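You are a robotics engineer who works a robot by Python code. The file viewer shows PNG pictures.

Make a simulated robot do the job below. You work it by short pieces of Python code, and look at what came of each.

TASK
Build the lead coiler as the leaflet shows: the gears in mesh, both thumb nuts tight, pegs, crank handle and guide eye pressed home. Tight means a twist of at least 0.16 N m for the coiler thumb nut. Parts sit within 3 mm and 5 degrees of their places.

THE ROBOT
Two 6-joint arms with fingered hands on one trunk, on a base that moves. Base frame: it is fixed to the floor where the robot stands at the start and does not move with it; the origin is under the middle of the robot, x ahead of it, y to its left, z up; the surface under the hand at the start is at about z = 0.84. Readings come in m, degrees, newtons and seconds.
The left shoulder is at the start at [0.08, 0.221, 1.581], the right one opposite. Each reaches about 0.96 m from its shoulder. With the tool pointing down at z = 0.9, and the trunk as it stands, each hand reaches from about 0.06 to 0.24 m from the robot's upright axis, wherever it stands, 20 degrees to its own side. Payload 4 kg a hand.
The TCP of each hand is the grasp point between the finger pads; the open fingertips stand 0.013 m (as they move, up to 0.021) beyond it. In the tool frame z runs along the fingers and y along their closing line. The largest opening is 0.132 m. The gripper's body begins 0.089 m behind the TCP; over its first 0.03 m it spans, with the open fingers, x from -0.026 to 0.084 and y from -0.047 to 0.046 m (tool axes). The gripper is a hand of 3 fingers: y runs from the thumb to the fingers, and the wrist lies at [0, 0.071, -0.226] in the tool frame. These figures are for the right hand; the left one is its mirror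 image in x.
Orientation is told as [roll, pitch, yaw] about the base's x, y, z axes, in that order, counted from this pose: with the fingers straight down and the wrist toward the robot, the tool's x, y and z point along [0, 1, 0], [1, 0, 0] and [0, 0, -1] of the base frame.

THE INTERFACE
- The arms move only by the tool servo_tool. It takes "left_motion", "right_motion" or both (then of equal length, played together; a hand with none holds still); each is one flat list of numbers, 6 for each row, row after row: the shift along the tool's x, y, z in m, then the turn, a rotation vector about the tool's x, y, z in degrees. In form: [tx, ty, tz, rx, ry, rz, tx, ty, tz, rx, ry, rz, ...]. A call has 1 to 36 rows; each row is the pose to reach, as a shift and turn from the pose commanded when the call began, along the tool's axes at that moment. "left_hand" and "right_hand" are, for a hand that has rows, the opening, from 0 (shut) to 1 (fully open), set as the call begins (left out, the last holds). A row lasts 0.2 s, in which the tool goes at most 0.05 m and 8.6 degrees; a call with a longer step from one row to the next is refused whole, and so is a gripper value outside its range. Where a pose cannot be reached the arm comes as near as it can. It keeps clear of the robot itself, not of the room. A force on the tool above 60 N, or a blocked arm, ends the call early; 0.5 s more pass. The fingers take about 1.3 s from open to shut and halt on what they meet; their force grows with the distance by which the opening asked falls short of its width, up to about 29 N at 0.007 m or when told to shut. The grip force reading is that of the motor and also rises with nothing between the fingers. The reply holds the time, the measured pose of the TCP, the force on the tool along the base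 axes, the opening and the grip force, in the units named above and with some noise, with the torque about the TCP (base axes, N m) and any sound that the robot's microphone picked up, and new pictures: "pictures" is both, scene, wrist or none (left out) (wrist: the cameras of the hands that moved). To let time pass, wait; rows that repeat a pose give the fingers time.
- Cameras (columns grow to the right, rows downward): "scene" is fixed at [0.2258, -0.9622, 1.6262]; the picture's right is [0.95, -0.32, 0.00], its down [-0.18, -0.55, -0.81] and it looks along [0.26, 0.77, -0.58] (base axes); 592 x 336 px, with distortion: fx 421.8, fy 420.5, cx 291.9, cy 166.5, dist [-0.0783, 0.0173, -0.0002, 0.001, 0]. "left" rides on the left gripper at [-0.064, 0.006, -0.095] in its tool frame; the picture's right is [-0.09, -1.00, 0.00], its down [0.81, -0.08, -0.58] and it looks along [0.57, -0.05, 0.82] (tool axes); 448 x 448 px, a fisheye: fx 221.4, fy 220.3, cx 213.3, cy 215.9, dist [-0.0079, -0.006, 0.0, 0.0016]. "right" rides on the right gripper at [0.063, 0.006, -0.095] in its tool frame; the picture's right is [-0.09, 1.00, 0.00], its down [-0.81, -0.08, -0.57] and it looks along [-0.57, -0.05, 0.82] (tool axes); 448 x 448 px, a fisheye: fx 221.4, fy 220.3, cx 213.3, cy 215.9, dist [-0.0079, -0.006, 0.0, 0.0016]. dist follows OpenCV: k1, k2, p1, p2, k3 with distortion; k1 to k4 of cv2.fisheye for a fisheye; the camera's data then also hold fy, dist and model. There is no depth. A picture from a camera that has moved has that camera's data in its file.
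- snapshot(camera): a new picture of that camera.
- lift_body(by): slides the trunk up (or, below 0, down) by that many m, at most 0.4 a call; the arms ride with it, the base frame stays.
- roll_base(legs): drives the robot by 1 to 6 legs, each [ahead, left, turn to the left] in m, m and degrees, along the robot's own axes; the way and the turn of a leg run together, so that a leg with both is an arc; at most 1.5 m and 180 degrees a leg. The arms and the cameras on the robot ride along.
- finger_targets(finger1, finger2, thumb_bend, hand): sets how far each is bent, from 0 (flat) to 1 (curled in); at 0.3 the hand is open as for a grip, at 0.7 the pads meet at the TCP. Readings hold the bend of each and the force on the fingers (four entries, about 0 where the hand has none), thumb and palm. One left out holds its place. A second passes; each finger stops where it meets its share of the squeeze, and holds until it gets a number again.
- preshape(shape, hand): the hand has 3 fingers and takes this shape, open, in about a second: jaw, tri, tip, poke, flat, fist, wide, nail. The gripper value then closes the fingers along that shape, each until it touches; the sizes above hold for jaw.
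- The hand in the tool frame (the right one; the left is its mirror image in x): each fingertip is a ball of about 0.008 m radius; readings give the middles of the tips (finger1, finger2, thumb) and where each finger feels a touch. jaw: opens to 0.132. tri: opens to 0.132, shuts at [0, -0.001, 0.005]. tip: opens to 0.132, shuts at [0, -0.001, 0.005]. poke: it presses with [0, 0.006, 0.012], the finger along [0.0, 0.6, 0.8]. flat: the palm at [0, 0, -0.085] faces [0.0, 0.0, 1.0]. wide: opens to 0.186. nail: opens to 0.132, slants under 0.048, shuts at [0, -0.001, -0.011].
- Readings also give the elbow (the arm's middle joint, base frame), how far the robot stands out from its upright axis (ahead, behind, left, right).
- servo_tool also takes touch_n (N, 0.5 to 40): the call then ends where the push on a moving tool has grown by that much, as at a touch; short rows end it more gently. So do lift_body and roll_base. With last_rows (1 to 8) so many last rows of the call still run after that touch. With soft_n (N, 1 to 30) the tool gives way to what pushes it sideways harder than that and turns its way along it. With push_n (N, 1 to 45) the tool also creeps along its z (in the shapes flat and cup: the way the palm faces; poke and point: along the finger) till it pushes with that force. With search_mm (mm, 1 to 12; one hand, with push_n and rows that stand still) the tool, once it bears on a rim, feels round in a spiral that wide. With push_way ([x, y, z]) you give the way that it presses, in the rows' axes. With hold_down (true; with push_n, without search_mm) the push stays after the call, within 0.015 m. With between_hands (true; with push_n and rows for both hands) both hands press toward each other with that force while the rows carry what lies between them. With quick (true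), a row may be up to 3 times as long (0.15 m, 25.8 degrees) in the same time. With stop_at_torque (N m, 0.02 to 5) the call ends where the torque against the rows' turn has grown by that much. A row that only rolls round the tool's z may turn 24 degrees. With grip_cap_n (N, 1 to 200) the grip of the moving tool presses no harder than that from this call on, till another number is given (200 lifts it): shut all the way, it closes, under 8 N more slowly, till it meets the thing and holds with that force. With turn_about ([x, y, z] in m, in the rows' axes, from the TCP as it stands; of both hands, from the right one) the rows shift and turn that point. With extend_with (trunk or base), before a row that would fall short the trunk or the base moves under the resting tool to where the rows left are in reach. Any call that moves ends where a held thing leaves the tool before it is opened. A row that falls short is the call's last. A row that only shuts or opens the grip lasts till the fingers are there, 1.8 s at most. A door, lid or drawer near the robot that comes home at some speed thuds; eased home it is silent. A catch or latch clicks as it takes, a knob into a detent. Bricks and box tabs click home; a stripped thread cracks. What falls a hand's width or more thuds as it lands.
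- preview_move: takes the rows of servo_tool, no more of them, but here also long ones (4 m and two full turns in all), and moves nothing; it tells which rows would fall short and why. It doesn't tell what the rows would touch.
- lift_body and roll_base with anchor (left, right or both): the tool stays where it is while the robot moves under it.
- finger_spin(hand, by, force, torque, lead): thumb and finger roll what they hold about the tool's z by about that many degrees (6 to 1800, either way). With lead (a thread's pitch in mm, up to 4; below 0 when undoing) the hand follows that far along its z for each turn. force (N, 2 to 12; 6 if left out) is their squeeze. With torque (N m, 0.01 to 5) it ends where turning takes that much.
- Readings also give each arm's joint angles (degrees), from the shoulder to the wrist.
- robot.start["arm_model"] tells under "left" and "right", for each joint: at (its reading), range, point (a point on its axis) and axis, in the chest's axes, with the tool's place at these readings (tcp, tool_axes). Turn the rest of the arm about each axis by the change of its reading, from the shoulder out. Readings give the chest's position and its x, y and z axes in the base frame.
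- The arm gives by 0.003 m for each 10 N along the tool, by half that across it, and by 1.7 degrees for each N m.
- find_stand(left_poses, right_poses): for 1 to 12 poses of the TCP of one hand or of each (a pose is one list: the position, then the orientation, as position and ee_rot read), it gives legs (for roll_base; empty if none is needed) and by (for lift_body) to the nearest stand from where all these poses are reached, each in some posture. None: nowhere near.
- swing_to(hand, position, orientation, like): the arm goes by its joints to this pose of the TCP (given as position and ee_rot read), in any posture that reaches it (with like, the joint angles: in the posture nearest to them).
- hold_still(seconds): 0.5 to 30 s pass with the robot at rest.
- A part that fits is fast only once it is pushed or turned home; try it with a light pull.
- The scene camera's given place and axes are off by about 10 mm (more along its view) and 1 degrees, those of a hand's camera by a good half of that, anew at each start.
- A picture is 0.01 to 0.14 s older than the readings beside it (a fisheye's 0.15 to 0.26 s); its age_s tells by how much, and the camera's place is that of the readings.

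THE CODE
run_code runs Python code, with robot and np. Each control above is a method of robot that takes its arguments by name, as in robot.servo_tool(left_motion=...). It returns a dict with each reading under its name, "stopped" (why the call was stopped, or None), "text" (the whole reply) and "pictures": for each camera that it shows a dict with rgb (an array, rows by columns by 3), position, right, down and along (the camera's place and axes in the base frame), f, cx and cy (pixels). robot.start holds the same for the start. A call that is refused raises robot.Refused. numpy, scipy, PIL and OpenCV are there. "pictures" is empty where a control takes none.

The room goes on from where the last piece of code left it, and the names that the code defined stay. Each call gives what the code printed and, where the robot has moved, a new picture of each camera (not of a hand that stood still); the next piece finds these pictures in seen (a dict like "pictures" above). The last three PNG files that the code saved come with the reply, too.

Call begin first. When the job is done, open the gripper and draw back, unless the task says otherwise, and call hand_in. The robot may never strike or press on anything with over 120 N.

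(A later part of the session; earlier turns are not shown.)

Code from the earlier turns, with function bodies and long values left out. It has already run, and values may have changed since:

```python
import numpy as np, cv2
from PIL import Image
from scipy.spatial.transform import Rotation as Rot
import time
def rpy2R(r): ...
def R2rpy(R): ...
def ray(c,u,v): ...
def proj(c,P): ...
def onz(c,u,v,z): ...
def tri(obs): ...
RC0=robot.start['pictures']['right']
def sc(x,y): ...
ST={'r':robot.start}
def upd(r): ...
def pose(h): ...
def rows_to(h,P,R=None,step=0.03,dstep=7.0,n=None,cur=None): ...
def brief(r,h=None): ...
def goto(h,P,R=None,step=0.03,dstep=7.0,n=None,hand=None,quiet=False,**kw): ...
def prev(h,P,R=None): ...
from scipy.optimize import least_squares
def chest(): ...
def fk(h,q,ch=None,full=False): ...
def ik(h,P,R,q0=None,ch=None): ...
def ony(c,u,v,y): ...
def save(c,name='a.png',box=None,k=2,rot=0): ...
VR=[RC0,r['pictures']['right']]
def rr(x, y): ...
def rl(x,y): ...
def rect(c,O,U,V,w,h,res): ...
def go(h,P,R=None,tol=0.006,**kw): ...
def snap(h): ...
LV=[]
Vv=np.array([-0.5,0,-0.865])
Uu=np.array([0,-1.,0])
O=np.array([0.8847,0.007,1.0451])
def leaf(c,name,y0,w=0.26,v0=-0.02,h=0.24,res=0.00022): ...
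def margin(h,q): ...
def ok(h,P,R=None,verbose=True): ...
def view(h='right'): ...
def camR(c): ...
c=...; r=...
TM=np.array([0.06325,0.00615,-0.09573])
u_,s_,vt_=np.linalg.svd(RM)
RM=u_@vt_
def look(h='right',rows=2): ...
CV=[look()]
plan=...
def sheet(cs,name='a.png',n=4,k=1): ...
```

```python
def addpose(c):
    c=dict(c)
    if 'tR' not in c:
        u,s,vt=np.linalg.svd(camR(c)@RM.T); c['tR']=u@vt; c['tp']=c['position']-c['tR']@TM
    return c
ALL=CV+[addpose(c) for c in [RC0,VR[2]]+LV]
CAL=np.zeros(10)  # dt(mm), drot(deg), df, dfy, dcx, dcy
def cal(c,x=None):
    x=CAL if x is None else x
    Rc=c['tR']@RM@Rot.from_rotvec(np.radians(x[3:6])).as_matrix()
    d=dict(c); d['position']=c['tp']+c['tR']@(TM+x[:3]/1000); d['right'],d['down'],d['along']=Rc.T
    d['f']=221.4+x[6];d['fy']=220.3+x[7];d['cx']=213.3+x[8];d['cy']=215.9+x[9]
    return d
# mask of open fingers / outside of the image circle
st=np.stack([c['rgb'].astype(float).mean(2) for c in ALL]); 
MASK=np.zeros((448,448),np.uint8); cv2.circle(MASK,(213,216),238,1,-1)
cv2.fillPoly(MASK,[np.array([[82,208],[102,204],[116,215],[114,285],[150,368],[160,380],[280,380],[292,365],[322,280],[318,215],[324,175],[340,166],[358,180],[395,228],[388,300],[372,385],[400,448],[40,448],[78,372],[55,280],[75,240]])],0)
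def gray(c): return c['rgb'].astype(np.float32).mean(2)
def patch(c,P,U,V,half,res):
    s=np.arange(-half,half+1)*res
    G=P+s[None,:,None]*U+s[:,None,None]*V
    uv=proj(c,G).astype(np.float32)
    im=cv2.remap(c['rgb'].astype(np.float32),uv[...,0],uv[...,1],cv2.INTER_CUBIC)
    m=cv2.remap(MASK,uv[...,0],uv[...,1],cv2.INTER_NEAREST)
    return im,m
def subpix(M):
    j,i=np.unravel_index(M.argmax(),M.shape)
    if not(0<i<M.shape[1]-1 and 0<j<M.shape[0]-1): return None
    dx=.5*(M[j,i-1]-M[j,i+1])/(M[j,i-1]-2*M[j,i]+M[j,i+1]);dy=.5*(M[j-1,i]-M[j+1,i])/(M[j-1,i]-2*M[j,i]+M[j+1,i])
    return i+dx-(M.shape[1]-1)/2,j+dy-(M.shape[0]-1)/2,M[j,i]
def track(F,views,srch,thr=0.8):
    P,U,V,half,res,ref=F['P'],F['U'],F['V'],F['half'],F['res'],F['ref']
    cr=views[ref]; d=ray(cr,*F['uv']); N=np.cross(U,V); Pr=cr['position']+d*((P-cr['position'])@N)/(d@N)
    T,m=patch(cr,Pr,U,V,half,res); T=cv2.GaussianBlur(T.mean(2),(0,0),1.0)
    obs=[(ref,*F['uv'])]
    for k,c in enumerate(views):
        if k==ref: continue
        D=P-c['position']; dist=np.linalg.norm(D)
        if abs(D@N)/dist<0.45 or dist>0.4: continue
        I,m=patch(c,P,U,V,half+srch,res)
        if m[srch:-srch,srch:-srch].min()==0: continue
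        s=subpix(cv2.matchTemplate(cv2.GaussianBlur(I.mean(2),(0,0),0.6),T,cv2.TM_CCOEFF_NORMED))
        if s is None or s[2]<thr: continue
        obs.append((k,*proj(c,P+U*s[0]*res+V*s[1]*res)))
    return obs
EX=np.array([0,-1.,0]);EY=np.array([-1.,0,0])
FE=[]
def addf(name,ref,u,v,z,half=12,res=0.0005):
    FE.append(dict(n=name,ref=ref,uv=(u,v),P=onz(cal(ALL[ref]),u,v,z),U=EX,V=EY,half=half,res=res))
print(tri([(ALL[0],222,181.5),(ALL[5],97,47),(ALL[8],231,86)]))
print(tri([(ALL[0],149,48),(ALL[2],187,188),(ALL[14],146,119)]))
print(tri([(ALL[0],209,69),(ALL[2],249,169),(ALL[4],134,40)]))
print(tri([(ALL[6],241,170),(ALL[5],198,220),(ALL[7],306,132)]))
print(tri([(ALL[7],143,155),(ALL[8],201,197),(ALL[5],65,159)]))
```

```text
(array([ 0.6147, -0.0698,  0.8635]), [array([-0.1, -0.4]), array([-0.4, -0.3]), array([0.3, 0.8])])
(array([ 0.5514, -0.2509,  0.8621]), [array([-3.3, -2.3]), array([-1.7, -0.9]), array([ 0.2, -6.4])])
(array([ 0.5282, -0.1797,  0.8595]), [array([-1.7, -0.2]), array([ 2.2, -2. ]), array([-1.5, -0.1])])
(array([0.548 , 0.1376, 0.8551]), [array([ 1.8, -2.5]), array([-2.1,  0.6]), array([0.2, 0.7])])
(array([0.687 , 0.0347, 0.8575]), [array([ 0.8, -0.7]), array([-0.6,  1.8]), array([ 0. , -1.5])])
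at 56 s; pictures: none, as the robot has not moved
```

```python
FE=[]
addf('red',8,231,86,0.8635,half=14)
addf('nut2',1,185,83,0.862,half=14)
addf('nut1',2,150,105,0.862,half=14)
addf('c_far_r',4,134,40,0.859,half=14)
addf('c_far_l',6,212,108,0.859,half=14)
addf('c_near_r',2,257,68,0.859,half=14)
addf('c_near_l',5,306,166,0.859,half=14)
addf('cross',6,241,170,0.855,half=22)
addf('yel',7,143,155,0.86,half=12)
# leaflet features
Nl=np.cross(Uu,Vv); Vv=Vv/np.linalg.norm(Vv)
for ref in (16,17,18,19,20):
    c=cal(ALL[ref]); g=ALL[ref]['rgb'].mean(2).astype(np.uint8)
    for p in cv2.goodFeaturesToTrack(g,60,0.05,18,mask=cv2.erode(MASK,np.ones((25,25),np.uint8)))[:,0]:
        d=ray(c,*p); P=c['position']+d*((O-c['position'])@Nl)/(d@Nl)
        if -0.27<P[1]<0.11 and 0.895<P[2]<1.15 and np.linalg.norm(P-c['position'])<0.2:
            FE.append(dict(n='L',ref=ref,uv=tuple(p),P=P,U=Uu,V=Vv,half=14,res=0.0007))
print(len(FE))
def BA(FE,nfree=6):
    Fs=[F for F in FE if len(F['obs'])>=3]
    byv={}
    for i,F in enumerate(Fs):
        for k,u,v in F['obs']: byv.setdefault(k,[]).append((i,u,v))
    byv={k:np.array(a) for k,a in byv.items()}
    def f(x):
        xc=np.zeros(10);xc[:nfree]=x[:nfree];P=x[nfree:].reshape(-1,3)/1000
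        return np.concatenate([(proj(cal(ALL[k],xc),P[a[:,0].astype(int)])-a[:,1:]).ravel() for k,a in byv.items()])
    x0=np.r_[CAL[:nfree],np.concatenate([F['P'] for F in Fs])*1000]
    s=least_squares(f,x0,loss='soft_l1',f_scale=0.4,max_nfev=30)
    cov=np.linalg.pinv(s.jac.T@s.jac)*np.mean(s.fun**2)
    print('n',len(Fs),len(s.fun)//2,'med',np.median(np.abs(s.fun)),'rms',np.sqrt(np.mean(s.fun**2)),'x',s.x[:nfree],'sd',np.sqrt(np.diag(cov))[:nfree])
    o=0;res={}
    for k,a in byv.items():
        e=s.fun[o:o+2*len(a)].reshape(-1,2);o+=2*len(a);res[k]=(len(a),np.round(np.median(e,0),2))
    return s,Fs,res
t=time.time()
for it,srch in enumerate((16,10,6)):
    views=[cal(c) for c in ALL]
    for F in FE: F['obs']=track(F,views,srch,0.8)
    s,Fs,res=BA(FE)
    CAL[:6]=s.x[:6]
    for F,P in zip(Fs,s.x[6:].reshape(-1,3)/1000): F['P']=P
    Lp=np.array([F['P'] for F in Fs if F['n']=='L']); m=np.median(Lp,0); keep=np.abs((Lp-m)@Nl)<0.012; Lp=Lp[keep]; m=Lp.mean(0)
    N=np.linalg.svd(Lp-m)[2][2]; N*=np.sign(N@Nl); Nl=N; Uu=np.array([0,-1.,0]);Uu=Uu-N*(Uu@N);Uu/=np.linalg.norm(Uu);Vv=np.cross(N,Uu); O=m
    for F in FE:
        if F['n']=='L': F['U'],F['V']=Uu,Vv; F['P']=F['P']-N*((F['P']-m)@N)
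    print(N,np.std((Lp-m)@N),time.time()-t)
print(res)
for F in FE[:9]: print(F['n'],F['P'],len(F['obs']))
```

```text
130
n 115 656 med 0.5166124965156058 rms 1.4658276593759956 x [ 5.7201 -1.7133 -1.2001 -0.033  -0.1661  0.0078] sd [0.6648 1.2246 1.2934 0.1459 0.164  0.121 ]
[ 0.868  -0.0247 -0.496 ] 0.0009242249594543197 14.765615463256836
n 115 810 med 0.5019977396904807 rms 0.8951572663516909 x [ 6.2063 -1.5154 -1.1528 -0.0965 -0.1962  0.1242] sd [0.2666 0.4446 0.5221 0.0627 0.0635 0.0491]
[ 0.8656 -0.0311 -0.4999] 0.0007534656770768451 22.783320665359497
n 115 806 med 0.48748938527826624 rms 0.8753261856825402 x [ 6.2716 -1.5241 -1.1712 -0.0911 -0.1842  0.1083] sd [0.2615 0.4396 0.5098 0.0613 0.0626 0.0481]
[ 0.8658 -0.0309 -0.4995] 0.0007387015620822173 32.483994007110596
{8: (23, array([0.13, 0.13])), 0: (35, array([-0.56,  0.09])), 1: (35, array([-0.6,  0.5])), 3: (6, array([-0.34, -0.06])), 4: (10, array([-0.28,  0.34])), 5: (5, array([ 0.9 , -0.31])), 6: (13, array([ 0.16, -0.24])), 7: (18, array([ 0.57, -0.23])), 9: (28, array([0.25, 0.19])), 10: (34, array([-0.76, -0.01])), 11: (46, array([ 0.13, -0.04])), 12: (19, array([ 0.91, -0.45])), 13: (56, array([-0.82, -0.31])), 2: (4, array([0.01, 0.59])), 14: (3, array([0.53, 1.42])), 16: (88, array([0.8 , 1.13])), 15: (102, array([-0.28, -0.49])), 20: (94, array([1.02, 0.25])), 17: (73, array([-1.55, -0.84])), 19: (64, array([-0.03,  1.23])), 18: (50, array([ 0.27, -1.96]))}
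red [ 0.6142 -0.0758  0.8697] 13
nut2 [ 0.5486 -0.253   0.8643] 9
nut1 [ 0.452  -0.2827  0.8646] 3
c_far_r [ 0.526  -0.1848  0.8609] 8
c_far_l [0.5353 0.063  0.8614] 7
c_near_r [ 0.417  -0.1812  0.8632] 6
c_near_l [0.4271 0.0679 0.8634] 9
cross [0.5497 0.1315 0.8582] 5
yel [0.6843 0.0292 0.8665] 10
at 56 s; pictures: none, as the robot has not moved
```

```python
from scipy.sparse import lil_matrix
def BA2(FE,use,nfree=6,sp=None,sr=None,verbose=True):
    Fs=[F for F in FE if len([o for o in F['obs'] if o[0] in use])>=3]
    byv={}
    for i,F in enumerate(Fs):
        for k,u,v in F['obs']:
            if k in use: byv.setdefault(k,[]).append((i,u,v))
    byv={k:np.array(a) for k,a in sorted(byv.items())}; nv=len(byv) if sp else 0
    def cams(x):
        xc=np.zeros(10);xc[:nfree]=x[:nfree]; out={}
        for j,k in enumerate(byv):
            c=dict(ALL[k])
            if nv:
                e=x[nfree+6*j:nfree+6*j+6]; c['tp']=c['tp']+e[:3]/1000; c['tR']=Rot.from_rotvec(np.radians(e[3:])).as_matrix()@c['tR']
            out[k]=cal(c,xc)
        return out
    def f(x):
        P=x[nfree+6*nv:].reshape(-1,3)/1000; C=cams(x)
        r=[(proj(C[k],P[a[:,0].astype(int)])-a[:,1:]).ravel() for k,a in byv.items()]
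        if nv: r.append((x[nfree:nfree+6*nv].reshape(-1,6)/np.r_[[sp]*3,[sr]*3]).ravel()*0.2)
        return np.concatenate(r)
    x0=np.r_[CAL[:nfree],np.zeros(6*nv),np.concatenate([F['P'] for F in Fs])*1000]
    s=least_squares(f,x0,loss='soft_l1',f_scale=0.4,max_nfev=15)
    cov=np.linalg.pinv(s.jac.T@s.jac)*0.2**2
    no=2*sum(len(a) for a in byv.values())
    print('n',len(Fs),no//2,'med',np.median(np.abs(s.fun[:no])),'x',s.x[:nfree],'sd',np.sqrt(np.diag(cov))[:nfree])
    if nv and verbose:
        for j,k in enumerate(byv): print(k,len(byv[k]),np.round(s.x[nfree+6*j:nfree+6*j+6],2))
    return s,Fs
s,Fs=BA2(FE,range(14),6)
s,Fs=BA2(FE,range(14),10)
s,Fs=BA2(FE,range(21),10)
s,Fs=BA2(FE,range(21),6,0.5,0.2)
```

```text
n 53 265 med 0.16454778562636818 x [ 5.6512 -0.8569 -1.1281 -0.2061 -0.4774  0.3792] sd [0.1223 0.1293 0.1642 0.0273 0.0217 0.0198]
n 53 265 med 0.17720428482940065 x [ 6.8172 -0.5034 -1.9949 -0.0465 -0.4874  0.3521  1.067   0.577   0.1346
 -0.7507] sd [0.2539 0.1913 0.3166 0.0673 0.1025 0.0202 0.2096 0.2164 0.4489 0.3109]
n 115 806 med 0.3939490790878324 x [ 8.3983  1.1754 -4.3863 -0.1406  0.7815 -0.094   3.5446  1.6752  5.3813
  0.3208] sd [0.1503 0.1323 0.1907 0.0518 0.0516 0.0128 0.1417 0.144  0.2299 0.2205]
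n 115 806 med 0.03554476125844985 x [ 5.506  -0.1223 -1.0632 -0.0726 -0.4806  0.194 ] sd [0.259  0.3262 0.5865 0.062  0.0589 0.0725]
0 35 [ 0.21 -0.59  0.6  -0.03  0.07  0.02]
1 35 [-0.1  -0.18  0.54  0.01 -0.1  -0.13]
2 4 [ 0.23  0.06  0.58 -0.03  0.05 -0.26]
3 6 [ 0.28 -0.33 -0.83  0.06 -0.06 -0.11]
4 10 [ 0.73 -0.08  0.13  0.18  0.07  0.03]
5 5 [-0.85  0.26 -0.47 -0.03  0.09 -0.01]
6 13 [-0.35 -0.24  0.21  0.1   0.16  0.07]
7 18 [-0.79  0.18 -0.07 -0.01  0.15  0.02]
8 23 [ 0.4  -0.09 -0.16 -0.06  0.07 -0.03]
9 28 [-0.42  0.38 -0.03 -0.01  0.01 -0.01]
10 34 [ 1.41  0.1  -0.81 -0.1   0.04 -0.14]
11 46 [ 0.21  0.39 -0.1   0.08  0.02  0.05]
12 19 [-0.77  0.43 -1.3   0.09  0.1   0.11]
13 56 [-0.06 -0.54 -0.47 -0.05  0.09  0.04]
14 3 [ 0.93 -1.08  0.38 -0.11  0.02 -0.08]
15 102 [ 0.28  0.67 -0.52 -0.07  0.09  0.07]
16 88 [-0.04 -0.78  0.78 -0.24  0.03 -0.05]
17 73 [-2.42  1.92 -0.51 -0.02  0.12  0.13]
18 50 [ 0.23  2.4  -0.09  0.    0.18  0.12]
19 64 [-0.08 -0.8  -1.13  0.    0.12 -0.01]
20 94 [-0.35  0.29  1.73 -0.03  0.03  0.07]
at 56 s; pictures: none, as the robot has not moved
```

```python
CAL[:]=0;CAL[:6]=s.x[:6]
for F,P in zip(Fs,s.x[6+6*21:].reshape(-1,3)/1000): F['P']=P
P0=np.array([0.60,-0.06,0.98]);o0=[0,0,140]
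go('right',P0,o0,quiet=True)
n0=len(ALL)
def settle(h='right',n=5): return look(h,n)
for d in ([0.03,0,0],[-0.03,0,0],[0,0.03,0],[0,-0.03,0],[0,0,0.03],[0,0,-0.02]):
    go('right',P0+d,o0,quiet=True); r=go('right',P0,o0,quiet=True)
    c1=look('right',2); c2=look('right',6); ALL+= [c1,c2]
    print(d,r['right_position'],c1['tp'],c2['tp'],np.round(R2rpy(c2['tR']),2))
views=[cal(c) for c in ALL]
for F in FE: F['obs']=track(F,views,6,0.8)
# per-view pose solve against fixed points
def vsolve(k):
    ob=[(F['P'],o[1:]) for F in FE for o in F['obs'] if o[0]==k and len(F['obs'])>=3]
    P=np.array([a for a,b in ob]);uv=np.array([b for a,b in ob])
    def f(e):
        c=dict(ALL[k]);c['tp']=c['tp']+e[:3]/1000; c['tR']=Rot.from_rotvec(np.radians(e[3:])).as_matrix()@c['tR']
        return (proj(cal(c),P)-uv).ravel()
    s=least_squares(f,np.zeros(6),loss='soft_l1',f_scale=0.2); return len(P),np.round(s.x,2),np.round(np.median(np.abs(s.fun)),3)
for k in range(n0,len(ALL)): print(k,vsolve(k))
```

```text
[0.03, 0, 0] [0.6012, -0.0604, 0.9811] [ 0.601  -0.0604  0.9814] [ 0.6012 -0.0604  0.9812] [  0.22   0.26 139.91]
[-0.03, 0, 0] [0.5992, -0.0591, 0.9791] [ 0.5995 -0.0586  0.979 ] [ 0.5993 -0.0587  0.979 ] [ -0.12   0.06 139.84]
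[0, 0.03, 0] [0.5985, -0.0599, 0.9798] [ 0.5986 -0.0598  0.9796] [ 0.5986 -0.0596  0.9796] [ -0.11   0.04 139.77]
[0, -0.03, 0] [0.5982, -0.0597, 0.9809] [ 0.5981 -0.0597  0.9811] [ 0.5981 -0.0595  0.9812] [  0.28   0.38 139.84]
[0, 0, 0.03] [0.6008, -0.0604, 0.9794] [ 0.6007 -0.0604  0.9794] [ 0.6006 -0.0604  0.9794] [ -0.13   0.09 140.33]
[0, 0, -0.02] [0.6001, -0.0602, 0.9793] [ 0.6003 -0.0602  0.9794] [ 0.6003 -0.0602  0.9793] [ -0.03   0.03 139.84]
21 (41, array([ 0.03, -0.39, -0.64,  0.09,  0.11, -0.03]), np.float64(0.032))
22 (41, array([-0.2 , -0.4 , -0.42,  0.09,  0.1 , -0.04]), np.float64(0.034))
23 (37, array([-0.62, -1.01,  0.5 ,  0.14,  0.07,  0.06]), np.float64(0.02))
24 (37, array([-0.55, -0.89,  0.48,  0.15,  0.03,  0.06]), np.float64(0.025))
25 (39, array([ 0.81,  0.48, -0.33,  0.03,  0.12,  0.13]), np.float64(0.027))
26 (38, array([ 0.79,  0.02, -0.32,  0.04,  0.14,  0.12]), np.float64(0.026))
27 (41, array([ 0.77,  0.19, -1.28,  0.09,  0.05,  0.07]), np.float64(0.028))
28 (41, array([ 0.63,  0.26, -1.11,  0.08,  0.06,  0.07]), np.float64(0.024))
29 (40, array([-0.02,  0.52, -1.68, -0.02,  0.05,  0.07]), np.float64(0.032))
30 (40, array([ 0.05,  0.43, -1.62, -0.01,  0.05,  0.08]), np.float64(0.033))
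31 (39, array([-0.23, -0.35, -0.71,  0.01,  0.  ,  0.07]), np.float64(0.024))
32 (39, array([-0.24, -0.3 , -0.62, -0.  ,  0.01,  0.07]), np.float64(0.022))
at 81 s; pictures: scene, right
```

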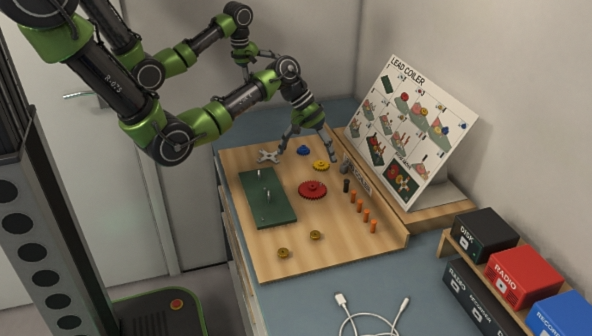

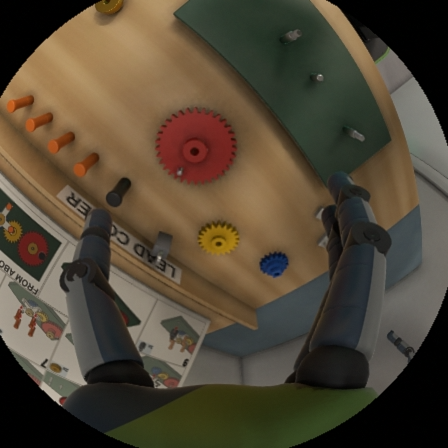

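```python
use=list(range(21))+[22,24,26,28,30,32]
s,Fs=BA2(FE,use,6,0.7,0.1,verbose=False)
CAL[:6]=s.x[:6]
for j,k in enumerate(use):
    e=s.x[6+6*j:12+6*j]; c=ALL[k]; c['e']=e
for F,P in zip(Fs,s.x[6+6*len(use):].reshape(-1,3)/1000): F['P']=P
for F in FE[:9]: print(F['n'],F['P'],len(F['obs']))
def fixed(c):
    c=dict(c)
    if 'e' in c:
        e=c['e'];c['tp']=c['tp']+e[:3]/1000; c['tR']=Rot.from_rotvec(np.radians(e[3:])).as_matrix()@c['tR']
    return cal(c)
VW=[fixed(c) for c in ALL]
from PIL import ImageDraw
def ortho(c,x,y,z,half=0.05,px=500,grid=0.01,gain=1.3,marks=(),circles=()):
    # top view: up = +x, left = +y
    res=2*half/px; s=(np.arange(px)-(px-1)/2)*res
    G=np.array([x,y,z])+s[None,:,None]*EX+s[:,None,None]*EY
    uv=proj(c,G).astype(np.float32)
    im=cv2.remap(c['rgb'],uv[...,0],uv[...,1],cv2.INTER_CUBIC)
    im=Image.fromarray(np.clip(im*gain,0,255).astype(np.uint8)); d=ImageDraw.Draw(im)
    def T(a,b): return ((y-b)/res+(px-1)/2,(x-a)/res+(px-1)/2)
    if grid:
        for a in np.arange(np.ceil((x-half)/grid),np.floor((x+half)/grid)+1)*grid:
            d.text((0,T(a,y)[1]-5),'%.0f'%(a*1000),fill=(255,255,255))
            for b in np.arange(np.ceil((y-half)/grid),np.floor((y+half)/grid)+1)*grid:
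                u,v=T(a,b); d.rectangle([u-.5,v-.5,u+.5,v+.5],fill=(0,255,255))
        for b in np.arange(np.ceil((y-half)/grid),np.floor((y+half)/grid)+1)*grid: d.text((T(x,b)[0]-10,0),'%.0f'%(b*1000),fill=(255,255,255))
    for a,b,rr_ in circles:
        u,v=T(a,b); q=rr_/res; d.ellipse([u-q,v-q,u+q,v+q],outline=(0,255,0))
    return im
def tile(ims,name='a.png',n=3):
    w,h=ims[0].size; im=Image.new('RGB',(w*min(n,len(ims)),h*((len(ims)+n-1)//n)))
    for i,a in enumerate(ims): im.paste(a,(i%n*w,i//n*h))
    im.save(name)
tile([ortho(VW[8],0.614,-0.076,0.860),ortho(VW[7],0.684,0.029,0.860),ortho(VW[7],0.66,0.125,0.86),ortho(VW[6],0.55,0.131,0.858),ortho(VW[1],0.549,-0.253,0.864,0.025),ortho(VW[2],0.452,-0.283,0.864,0.025)])
```

```text
n 115 1045 med 0.028965088014331286 x [ 5.6653  0.3316 -2.0493 -0.1649 -0.5012  0.3124] sd [0.256  0.3312 0.6611 0.0439 0.0391 0.0629]
red [ 0.6139 -0.0751  0.8705] 25
nut2 [ 0.5483 -0.2525  0.8644] 9
nut1 [ 0.4518 -0.2821  0.8638] 3
c_far_r [ 0.5253 -0.1838  0.8628] 20
c_far_l [0.5359 0.0641 0.8626] 10
c_near_r [ 0.4174 -0.1794  0.8646] 6
c_near_l [0.4277 0.0695 0.8649] 22
cross [0.5494 0.1327 0.8594] 6
yel [0.6848 0.0299 0.8664] 22
at 81 s; pictures: a.png
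```

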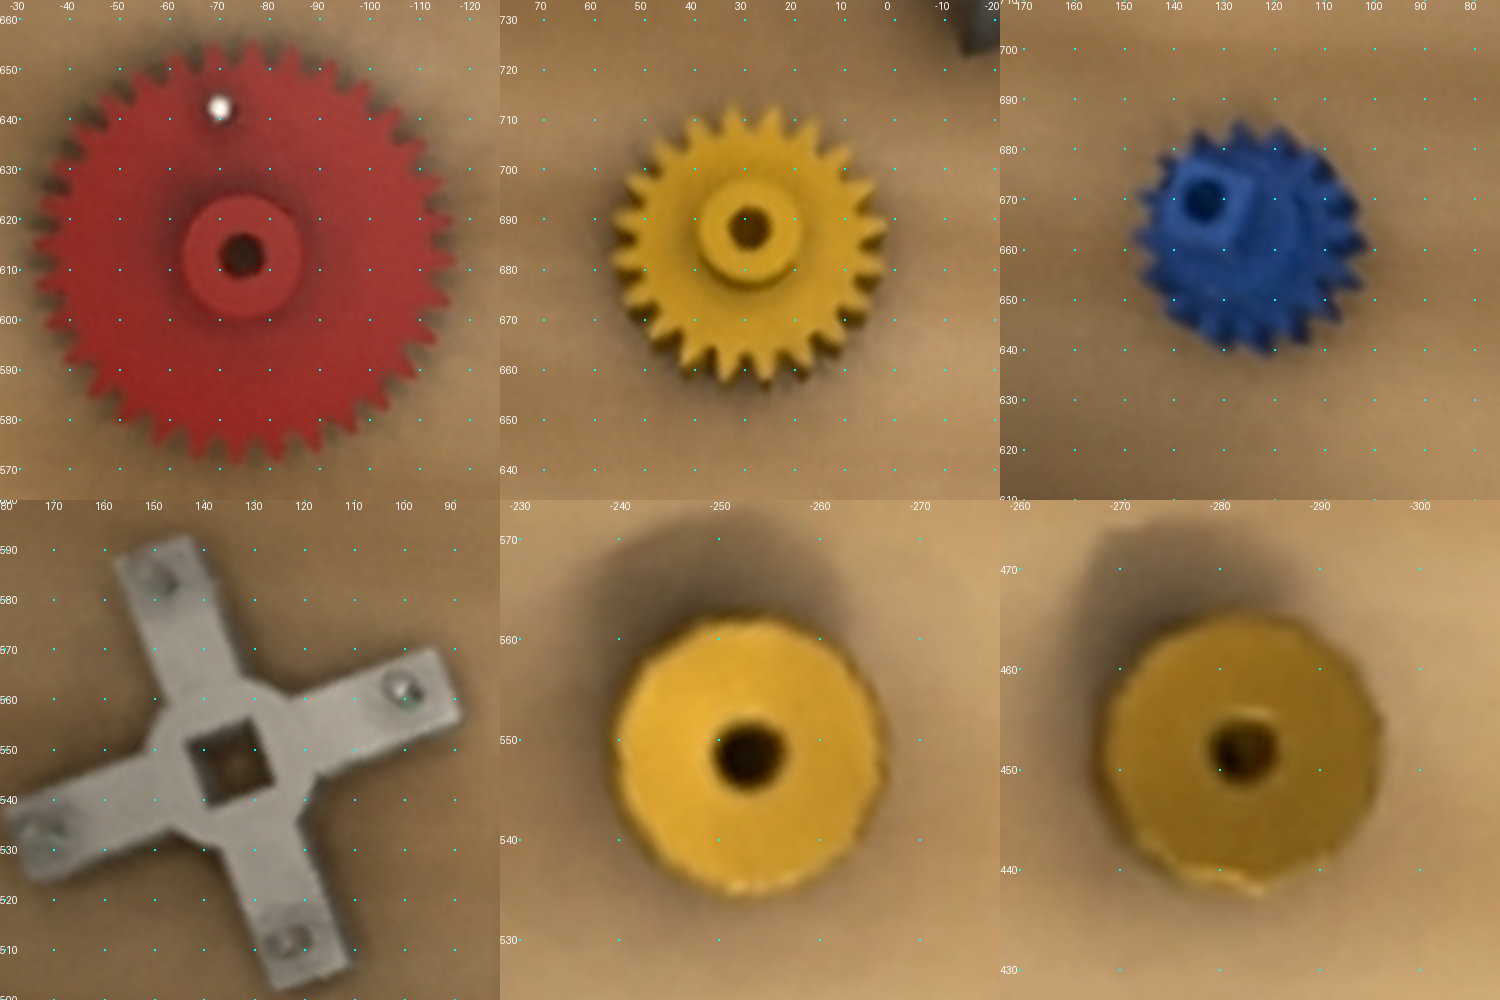

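```python
def zoom(c,P,half=0.03,px=400,gain=1.4,marks=(),up=np.array([0,0,1.])):
    # virtual pinhole view toward P, vertical up
    P=np.asarray(P,float); d=P-c['position']; d/=np.linalg.norm(d)
    U=np.cross(d,up); 
    if np.linalg.norm(U)<0.05: U=EX.copy()
    U/=np.linalg.norm(U); V=np.cross(d,U); res=2*half/px; s=(np.arange(px)-(px-1)/2)*res
    uv=proj(c,P+s[None,:,None]*U+s[:,None,None]*V).astype(np.float32)
    im=Image.fromarray(np.clip(cv2.remap(c['rgb'],uv[...,0],uv[...,1],cv2.INTER_CUBIC)*gain,0,255).astype(np.uint8))
    def T(Q):
        e=np.asarray(Q)-c['position']; Q=c['position']+e*((P-c['position'])@d)/(e@d); return ((Q-P)@U/res+(px-1)/2,(Q-P)@V/res+(px-1)/2)
    dr=ImageDraw.Draw(im)
    for m in marks:
        m=np.asarray(m,float)
        if m.ndim==1:
            u,v=T(m); dr.line([u-3,v,u+3,v],fill=(255,0,255));dr.line([u,v-3,u,v+3],fill=(255,0,255))
        else: dr.line([T(q) for q in m],fill=(0,255,255))
    im.back=lambda u,v: tuple(proj(c,P+(u-(px-1)/2)*res*U+(v-(px-1)/2)*res*V))
    return im
def circ(P,r,n=32,R=np.eye(3)):
    a=np.linspace(0,2*np.pi,n+1); return np.asarray(P)+r*np.stack([np.cos(a),np.sin(a),0*a],1)@R.T
ks=[3,4,1,8,9,13]
Z={}
ims=[]
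for n,P in dict(b=[0.474,-0.075,0.88],y=[0.476,-0.03,0.872],r=[0.479,0.03,0.878]).items():
    for k in [3,4,8,13]:
        Z[n,k]=zoom(VW[k],P,0.03,gain=1.8); ims.append(Z[n,k])
tile(ims,'a.png',4)
ims=[]
for k in [2,3,4,1]: Z['s',k]=zoom(VW[k],[0.435,-0.16,0.868],0.025,gain=1.8); ims.append(Z['s',k])
for k in [8,7,10,5]: Z['e',k]=zoom(VW[k],[0.72,-0.025,0.875],0.035,gain=1.8); ims.append(Z['e',k])
for k in [8,7,10,4]: Z['h',k]=zoom(VW[k],[0.70,-0.11,0.875],0.035,gain=1.8); ims.append(Z['h',k])
tile(ims,'b.png',4)
```

```text
at 81 s; pictures: a.png, b.png
```

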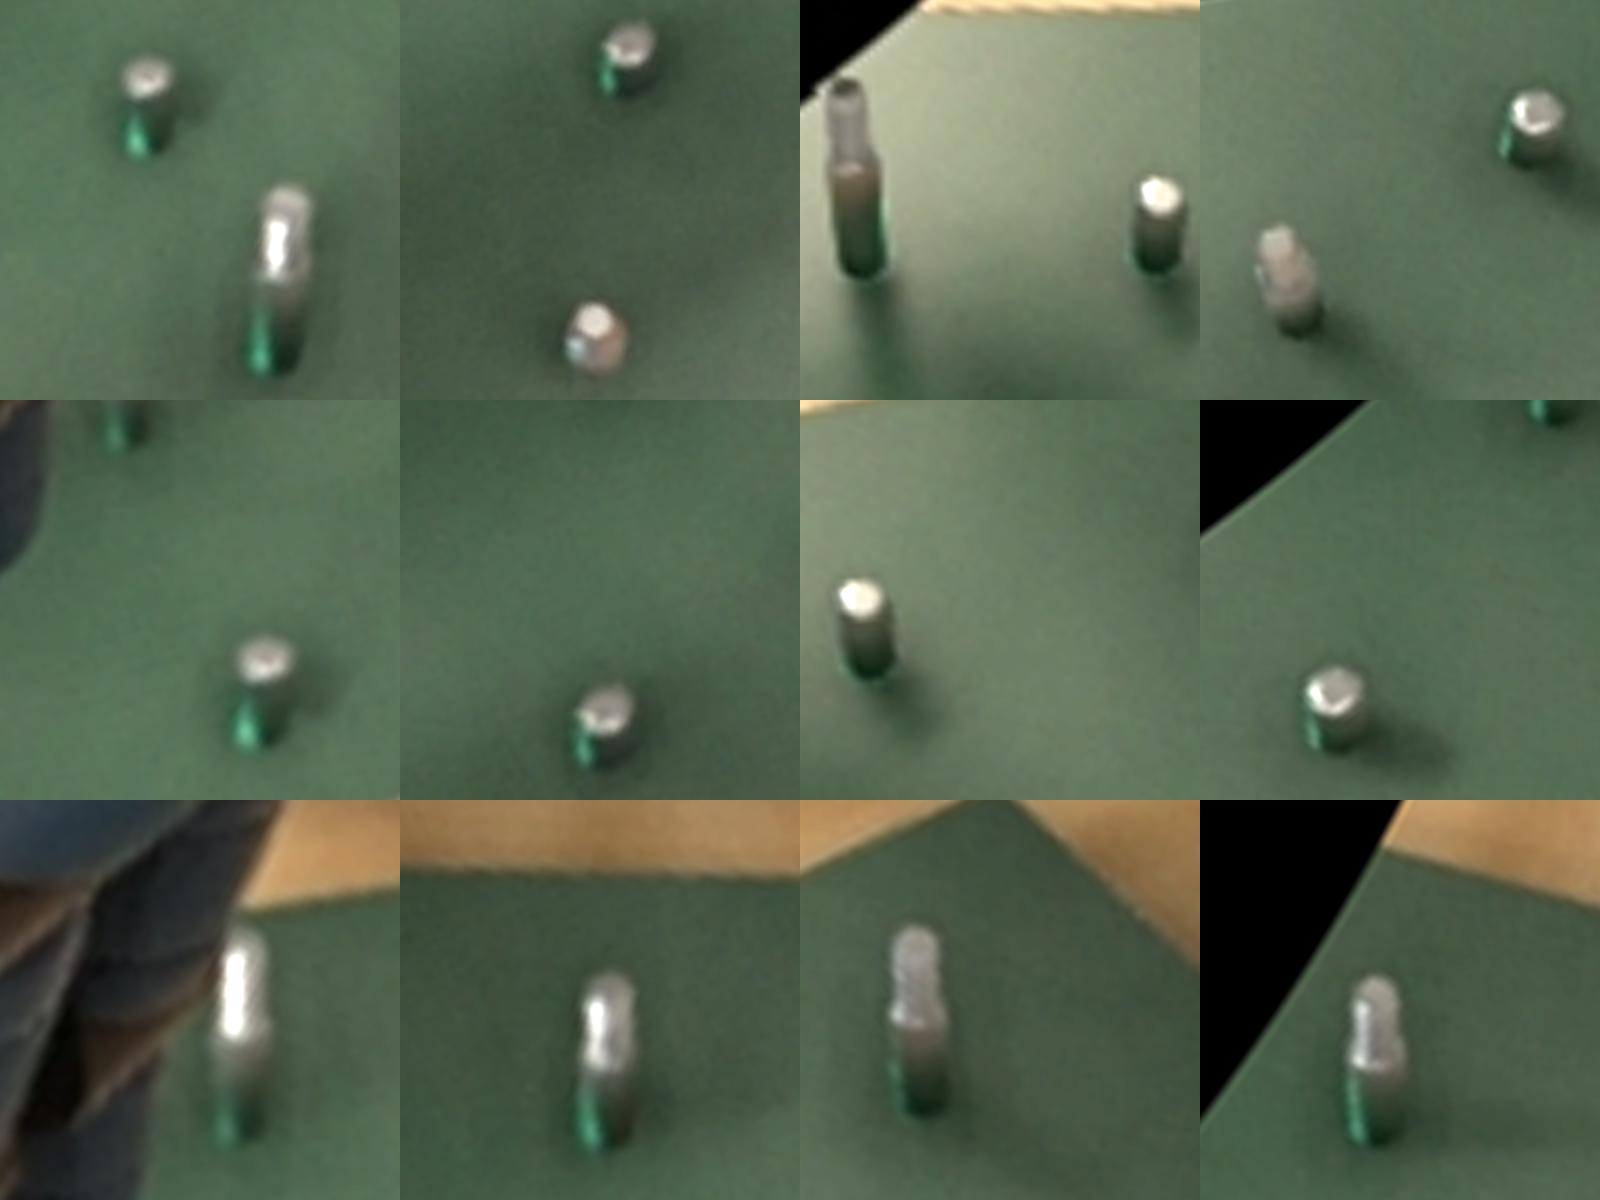

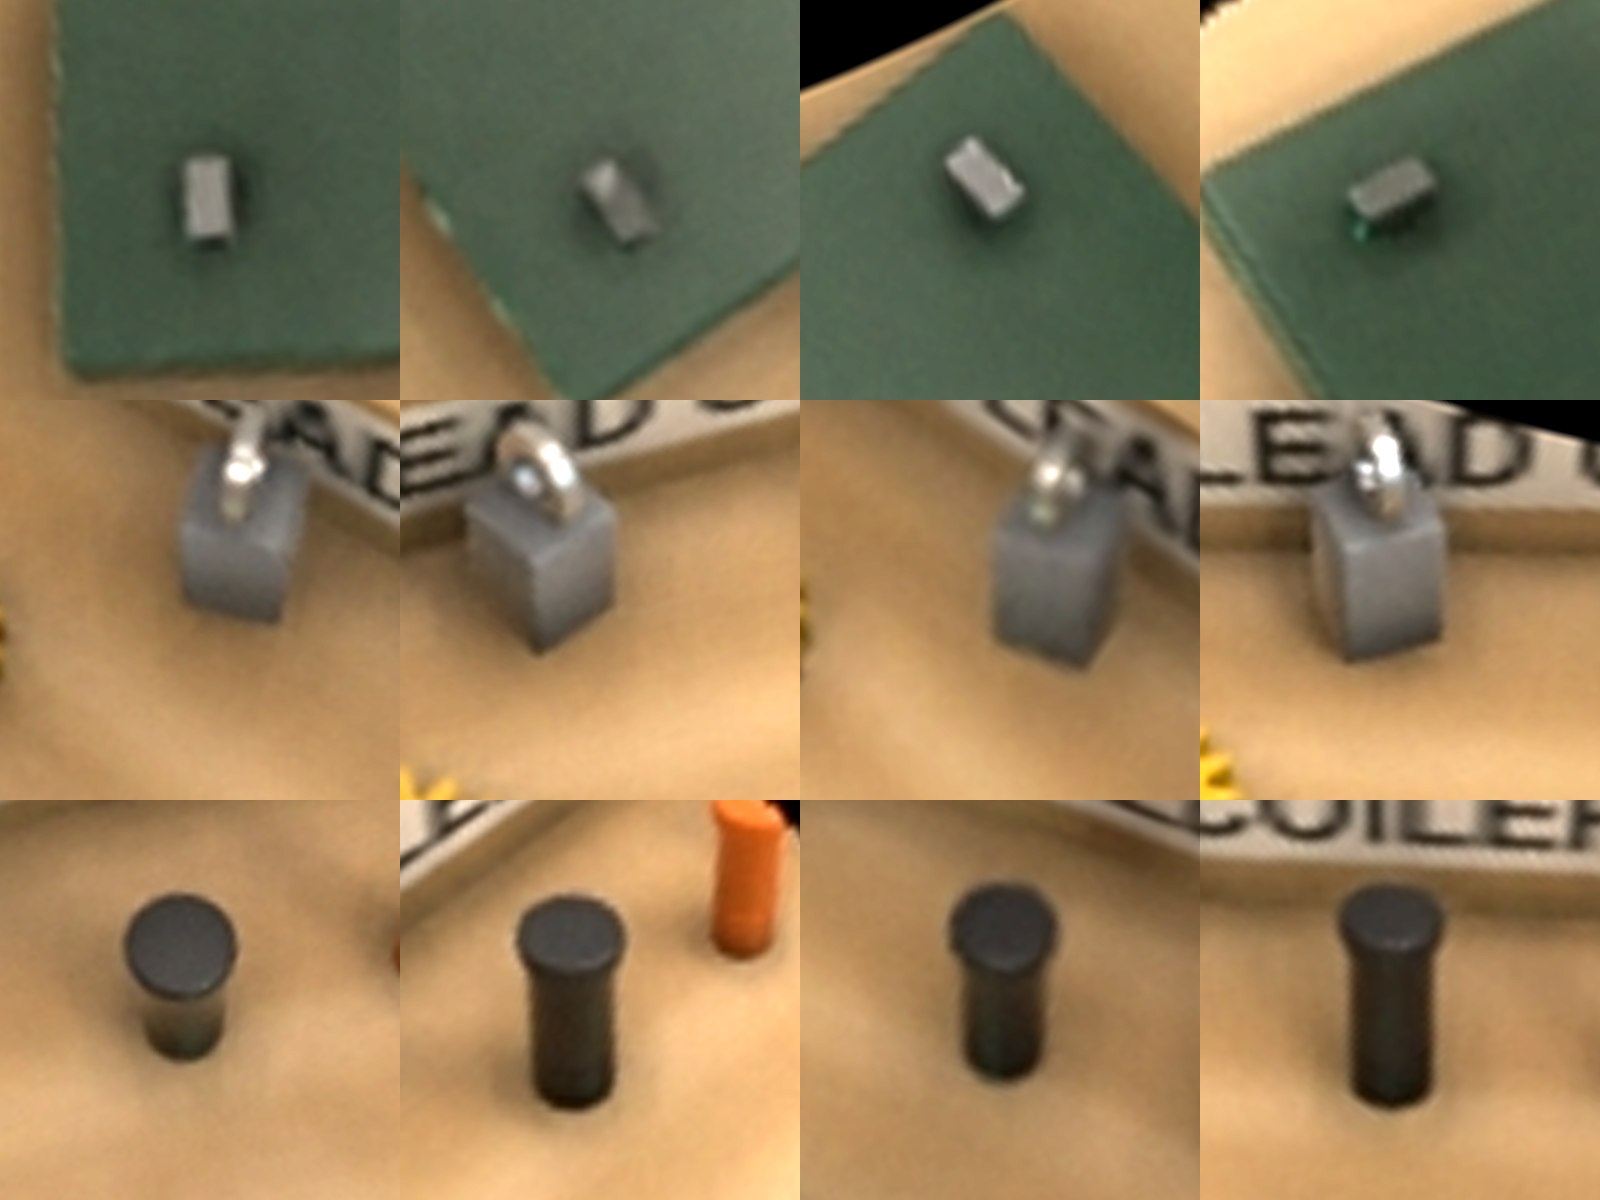

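```python
def T3(n,lst):
    P,e=tri([(VW[k],*Z[n,k].back(u%400,v%400)) for k,u,v in lst]); print(n,P,np.abs(np.array(e)).max()); return P
btop=T3('b',[(3,286,203),(4,594,318),(8,847,92),(13,1278,238)])
bbot=T3('b',[(3,272,355),(8,861,256),(13,1299,314)])
ytop=T3('y',[(3,265,660),(4,608,708),(8,861,597),(13,1335,690)])
ybot=T3('y',[(3,257,728),(4,602,745),(8,869,657),(13,1334,728)])
rtop=T3('r',[(3,241,940),(4,611,988),(8,915,940),(13,1376,992)])
rbot=T3('r',[(3,237,1128),(4,606,1130),(8,922,1095),(13,1375,1122)])
stub=T3('s',[(2,208,197),(3,619,202),(4,985,178),(1,1392,190)])
htop=T3('h',[(8,181,944),(7,571,934),(10,1004,925),(4,1391,918)])
hbot=T3('h',[(8,184,1025),(7,572,1078),(10,1003,1048),(4,1392,1080)])
print(np.linalg.norm((rtop-ytop)[:2]),np.linalg.norm((btop-ytop)[:2]))
def teeth(c,P,r,nr=(12,45)):
    a=np.linspace(0,2*np.pi,720,endpoint=False); G=np.asarray(P)+r*np.stack([np.cos(a),np.sin(a),0*a],1)
    uv=proj(c,G).astype(np.float32); col=cv2.remap(c['rgb'].astype(np.float32),uv[None,:,0],uv[None,:,1],cv2.INTER_CUBIC)[0]
    return a,col
for n,k,P,r,w in [('red',8,[0.6137,-0.075,0.860],0.0395,[1,-1.5,0]),('yel',7,[0.6848,0.0299,0.860],0.025,[.5,.5,-1.5]),('blue',7,[0.6635,0.125,0.860],0.0205,[-1,0,1])]:
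    a,col=teeth(VW[k],P,r); f=np.fft.rfft(col@w); i=np.argsort(-np.abs(f[10:60]))[:3]+10; print(n,i,np.abs(f[i]).round())
```

```text
b [ 0.4746 -0.0961  0.9064] 0.9
b [ 0.4747 -0.0967  0.8672] 0.6
y [ 0.4771 -0.0511  0.8825] 0.6
y [ 0.4764 -0.0511  0.8668] 0.5
r [0.4803 0.0144 0.9009] 0.2
r [0.4797 0.0145 0.8665] 0.6
s [ 0.436  -0.1619  0.8739] 0.6
h [ 0.7052 -0.1085  0.8892] 0.2
h [ 0.7051 -0.1084  0.8507] 0.3
0.06564951783956324 0.04505292640562779
red [32 33 31] [9506. 1239.  581.]
yel [20 19 21] [2895. 2082. 1763.]
blue [16 17 15] [2923. 2786. 1944.]
at 81 s; pictures: none, as the robot has not moved
```

```python
def hand(h,o,rows=1,**kw):
    return upd(robot.servo_tool(**{h+'_motion':[0]*6*rows,h+'_hand':o},**kw))
HS={}
go('right',[0.56,-0.17,0.98],[0,0,140],quiet=True)
for sh in ['jaw','tri','tip','nail']:
    upd(robot.preshape(shape=sh,hand='right'))
    for o in (0.7,0.45,0.3,0.2,0.1,0.0):
        hand('right',o); c=look('right',1); r=ST['r']; HS[sh,o]=c
        print(sh,o,r['right_width'],r['right_bend'],r['right_fingertips'],r['right_finger_force'])
sheet([HS[s,o] for s in ['jaw','tri','tip','nail'] for o in (0.7,0.3,0.1)],'a.png',3)
```

```text
jaw 0.7 0.0905 [0.42, 0.42, 0.43] [[0.0113, 0.054, 0.0046], [-0.0109, 0.0533, 0.0051], [0.0004, -0.0546, 0.004]] 0.0
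jaw 0.45 0.0583 [0.52, 0.52, 0.52] [[0.0122, 0.0371, 0.0047], [-0.0129, 0.0378, 0.0048], [-0.0003, -0.0389, 0.0046]] 0.0
jaw 0.3 0.0382 [0.58, 0.58, 0.58] [[0.012, 0.0267, 0.0058], [-0.0119, 0.0271, 0.005], [-0.0001, -0.0289, 0.0035]] 0.2
jaw 0.2 0.0255 [0.62, 0.62, 0.63] [[0.012, 0.0208, 0.0059], [-0.0122, 0.0211, 0.0042], [-0.0002, -0.0221, 0.0039]] 0.0
jaw 0.1 0.0122 [0.66, 0.66, 0.66] [[0.0114, 0.0148, 0.0048], [-0.012, 0.0139, 0.0042], [0.0003, -0.0153, 0.0039]] 0.0
jaw 0.0 0.0001 [0.74, 0.74, 0.75] [[0.0124, 0.0005, 0.0036], [-0.0122, 0.0003, 0.0036], [-0.0003, 0.0001, 0.0006]] 28.8
tri 0.7 0.093 [0.42, 0.42, 0.42] [[0.0126, 0.0543, 0.0047], [-0.0119, 0.0537, 0.0046], [0.0004, -0.0546, 0.0041]] 0.1
tri 0.45 0.0583 [0.52, 0.52, 0.52] [[0.0122, 0.037, 0.005], [-0.012, 0.0368, 0.005], [-0.0001, -0.0382, 0.0037]] 0.0
tri 0.3 0.0386 [0.58, 0.58, 0.58] [[0.011, 0.0281, 0.0047], [-0.0115, 0.0278, 0.0053], [0.0003, -0.0291, 0.0049]] 0.1
tri 0.2 0.027 [0.62, 0.62, 0.62] [[0.0121, 0.0209, 0.0052], [-0.0124, 0.0213, 0.0047], [-0.0001, -0.0224, 0.004]] 0.1
tri 0.1 0.013 [0.66, 0.66, 0.66] [[0.0118, 0.0143, 0.0045], [-0.012, 0.0143, 0.0049], [0.0005, -0.0153, 0.0043]] 0.0
tri 0.0 0.0 [0.73, 0.73, 0.75] [[0.0125, -0.0003, 0.0025], [-0.0115, -0.0004, 0.0037], [0.0004, 0.001, 0.0001]] 29.1
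tip 0.7 0.092 [0.42, 0.42, 0.42] [[0.0127, 0.0541, 0.0049], [-0.0118, 0.0542, 0.0057], [-0.0003, -0.055, 0.0039]] 0.1
tip 0.45 0.0592 [0.52, 0.52, 0.52] [[0.0124, 0.0378, 0.0053], [-0.0115, 0.037, 0.0051], [-0.0002, -0.0396, 0.0043]] 0.1
tip 0.3 0.0384 [0.58, 0.58, 0.58] [[0.0119, 0.0272, 0.0064], [-0.0123, 0.0273, 0.0066], [0.0009, -0.0289, 0.0039]] 0.0
tip 0.2 0.0259 [0.62, 0.62, 0.62] [[0.0126, 0.0209, 0.0055], [-0.0117, 0.0201, 0.0046], [0.0001, -0.0222, 0.004]] 0.0
tip 0.1 0.0132 [0.66, 0.66, 0.66] [[0.0122, 0.0132, 0.0052], [-0.0119, 0.0142, 0.005], [0.0002, -0.0154, 0.0043]] 0.0
tip 0.0 0.0 [0.74, 0.74, 0.75] [[0.0126, -0.0009, 0.0038], [-0.0117, -0.001, 0.0026], [-0.0001, -0.0002, -0.0004]] 29.5
nail 0.7 0.0923 [0.42, 0.42, 0.42] [[0.0123, 0.0543, 0.0051], [-0.0123, 0.0539, 0.005], [0.0003, -0.0543, 0.0043]] 0.0
nail 0.45 0.0597 [0.54, 0.54, 0.48] [[0.0119, 0.0374, -0.0034], [-0.0125, 0.0376, -0.0032], [0.0003, -0.0383, -0.0039]] 0.1
nail 0.3 0.0396 [0.62, 0.62, 0.48] [[0.0128, 0.0268, -0.0103], [-0.0118, 0.0275, -0.011], [-0.0003, -0.0287, -0.0129]] 0.0
nail 0.2 0.0264 [0.68, 0.67, 0.48] [[0.0122, 0.0201, -0.0107], [-0.0116, 0.0216, -0.012], [-0.0002, -0.0219, -0.0119]] 0.1
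nail 0.1 0.0132 [0.72, 0.72, 0.52] [[0.0121, 0.0141, -0.0107], [-0.0124, 0.0146, -0.0111], [0.0004, -0.015, -0.0115]] 0.0
nail 0.0 0.0 [0.77, 0.77, 0.63] [[0.0124, 0.0022, -0.011], [-0.0113, 0.0021, -0.0113], [-0.0003, -0.0018, -0.0137]] 29.3
at 126 s; pictures: scene, right, a.png
```

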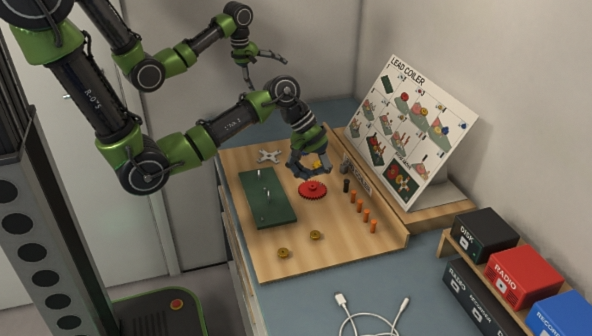

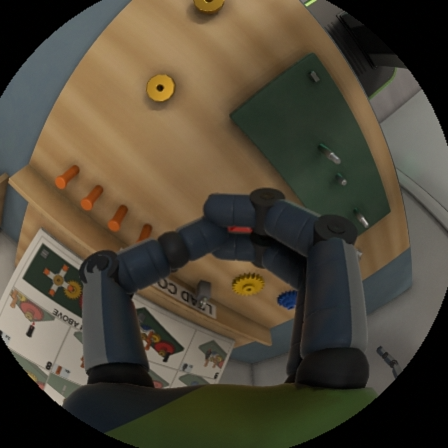

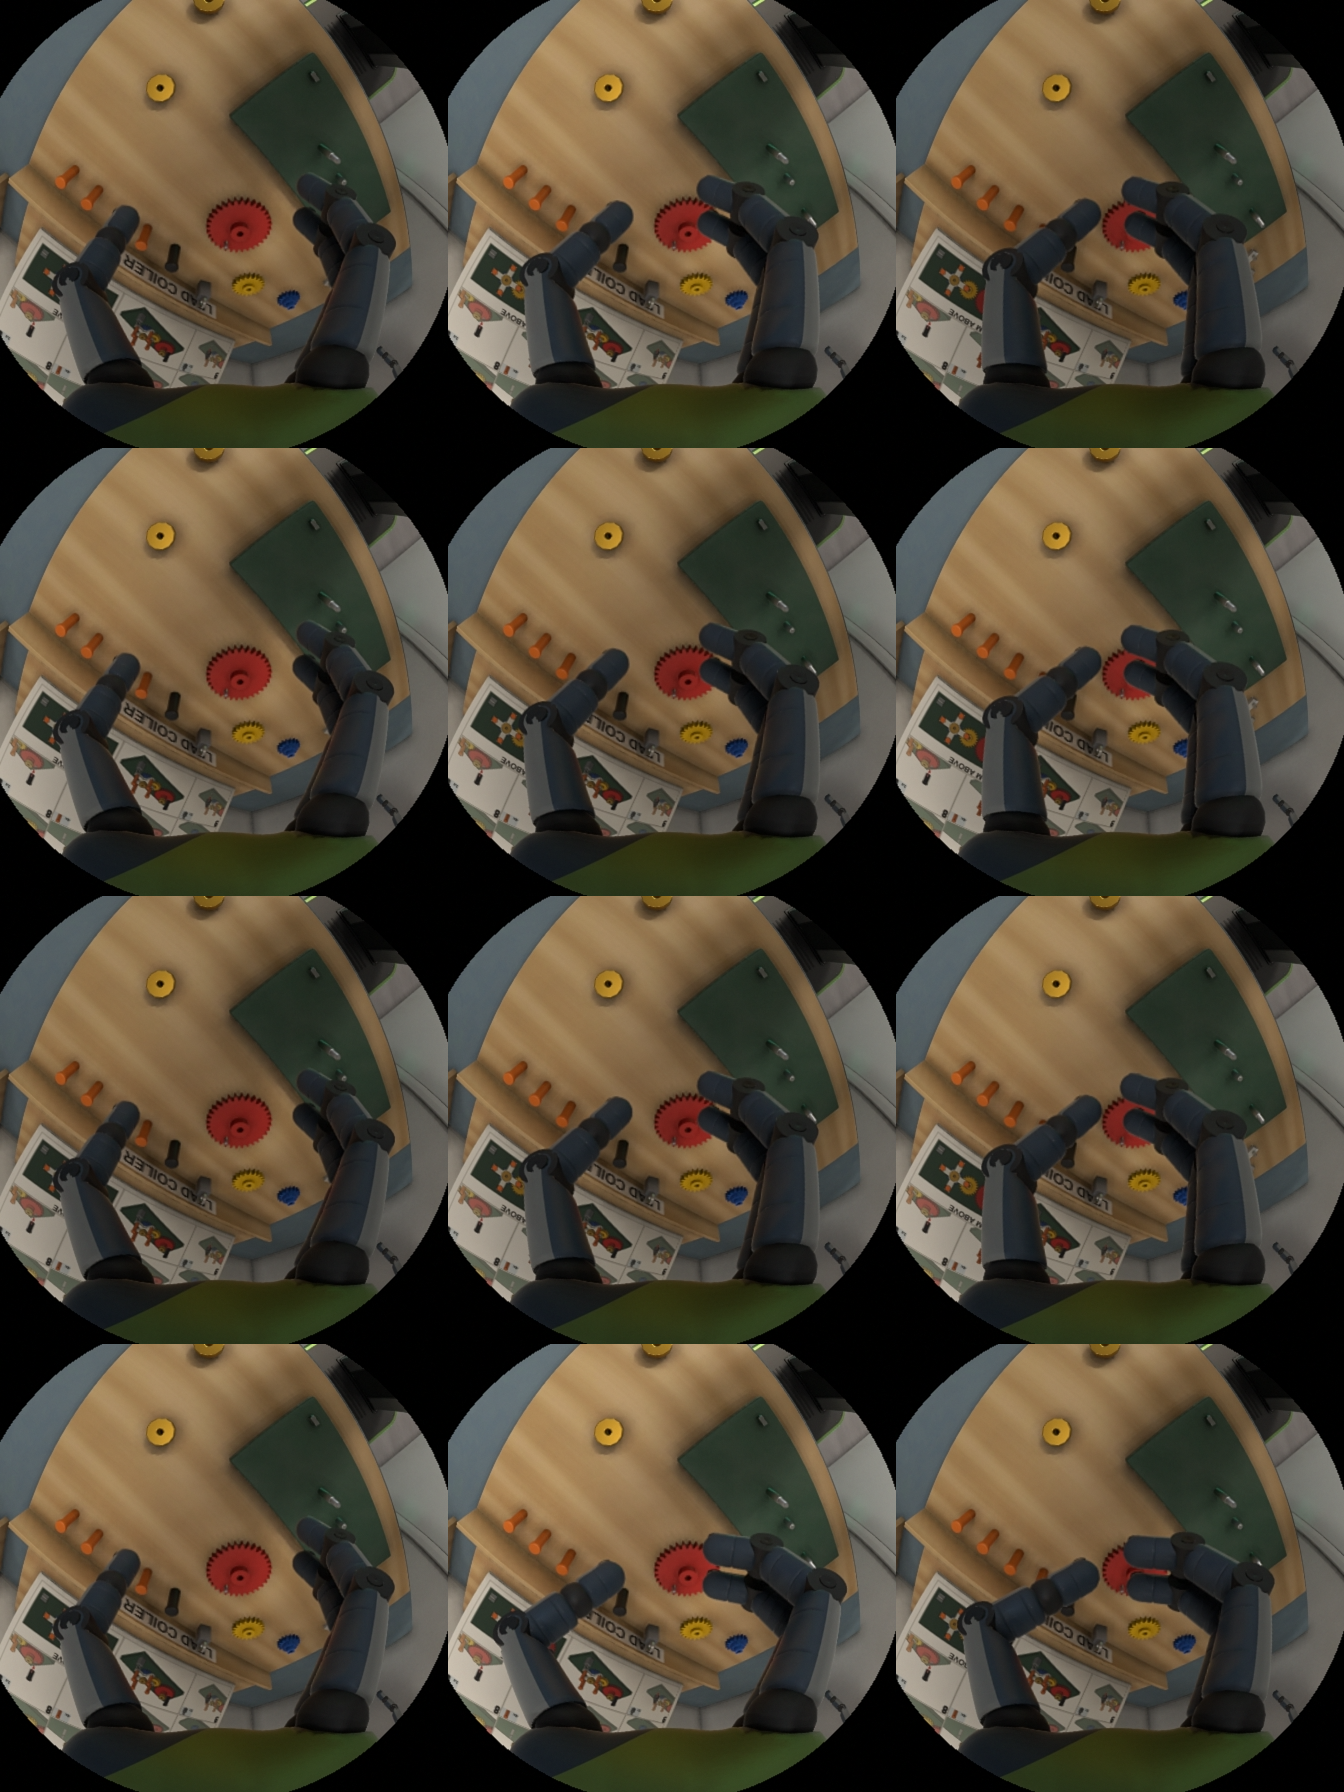

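```python
upd(robot.preshape(shape='jaw',hand='right'))
ims=[]
for k in (3,4,6):
    p=[0.6139,-0.0751]
    Z['R',k]=zoom(VW[k],p+[0.86],0.05,500,marks=[circ(p+[0.8605],0.0425),circ(p+[0.8705],0.0115)]); ims.append(Z['R',k])
for k in (5,6,11):
    p=[0.6848,0.0299]
    Z['Y',k]=zoom(VW[k],p+[0.86],0.035,500,marks=[circ(p+[0.8605],0.0275),circ(p+[0.8665],0.01)]); ims.append(Z['Y',k])
for k in (6,7,8):
    p=[0.6635,0.125]
    Z['B',k]=zoom(VW[k],p+[0.865],0.035,500,gain=2.2,marks=[circ(p+[0.8605],0.0225)]); ims.append(Z['B',k])
tile(ims,'a.png',3)
```

```text
at 129 s; pictures: scene, right, a.png
```

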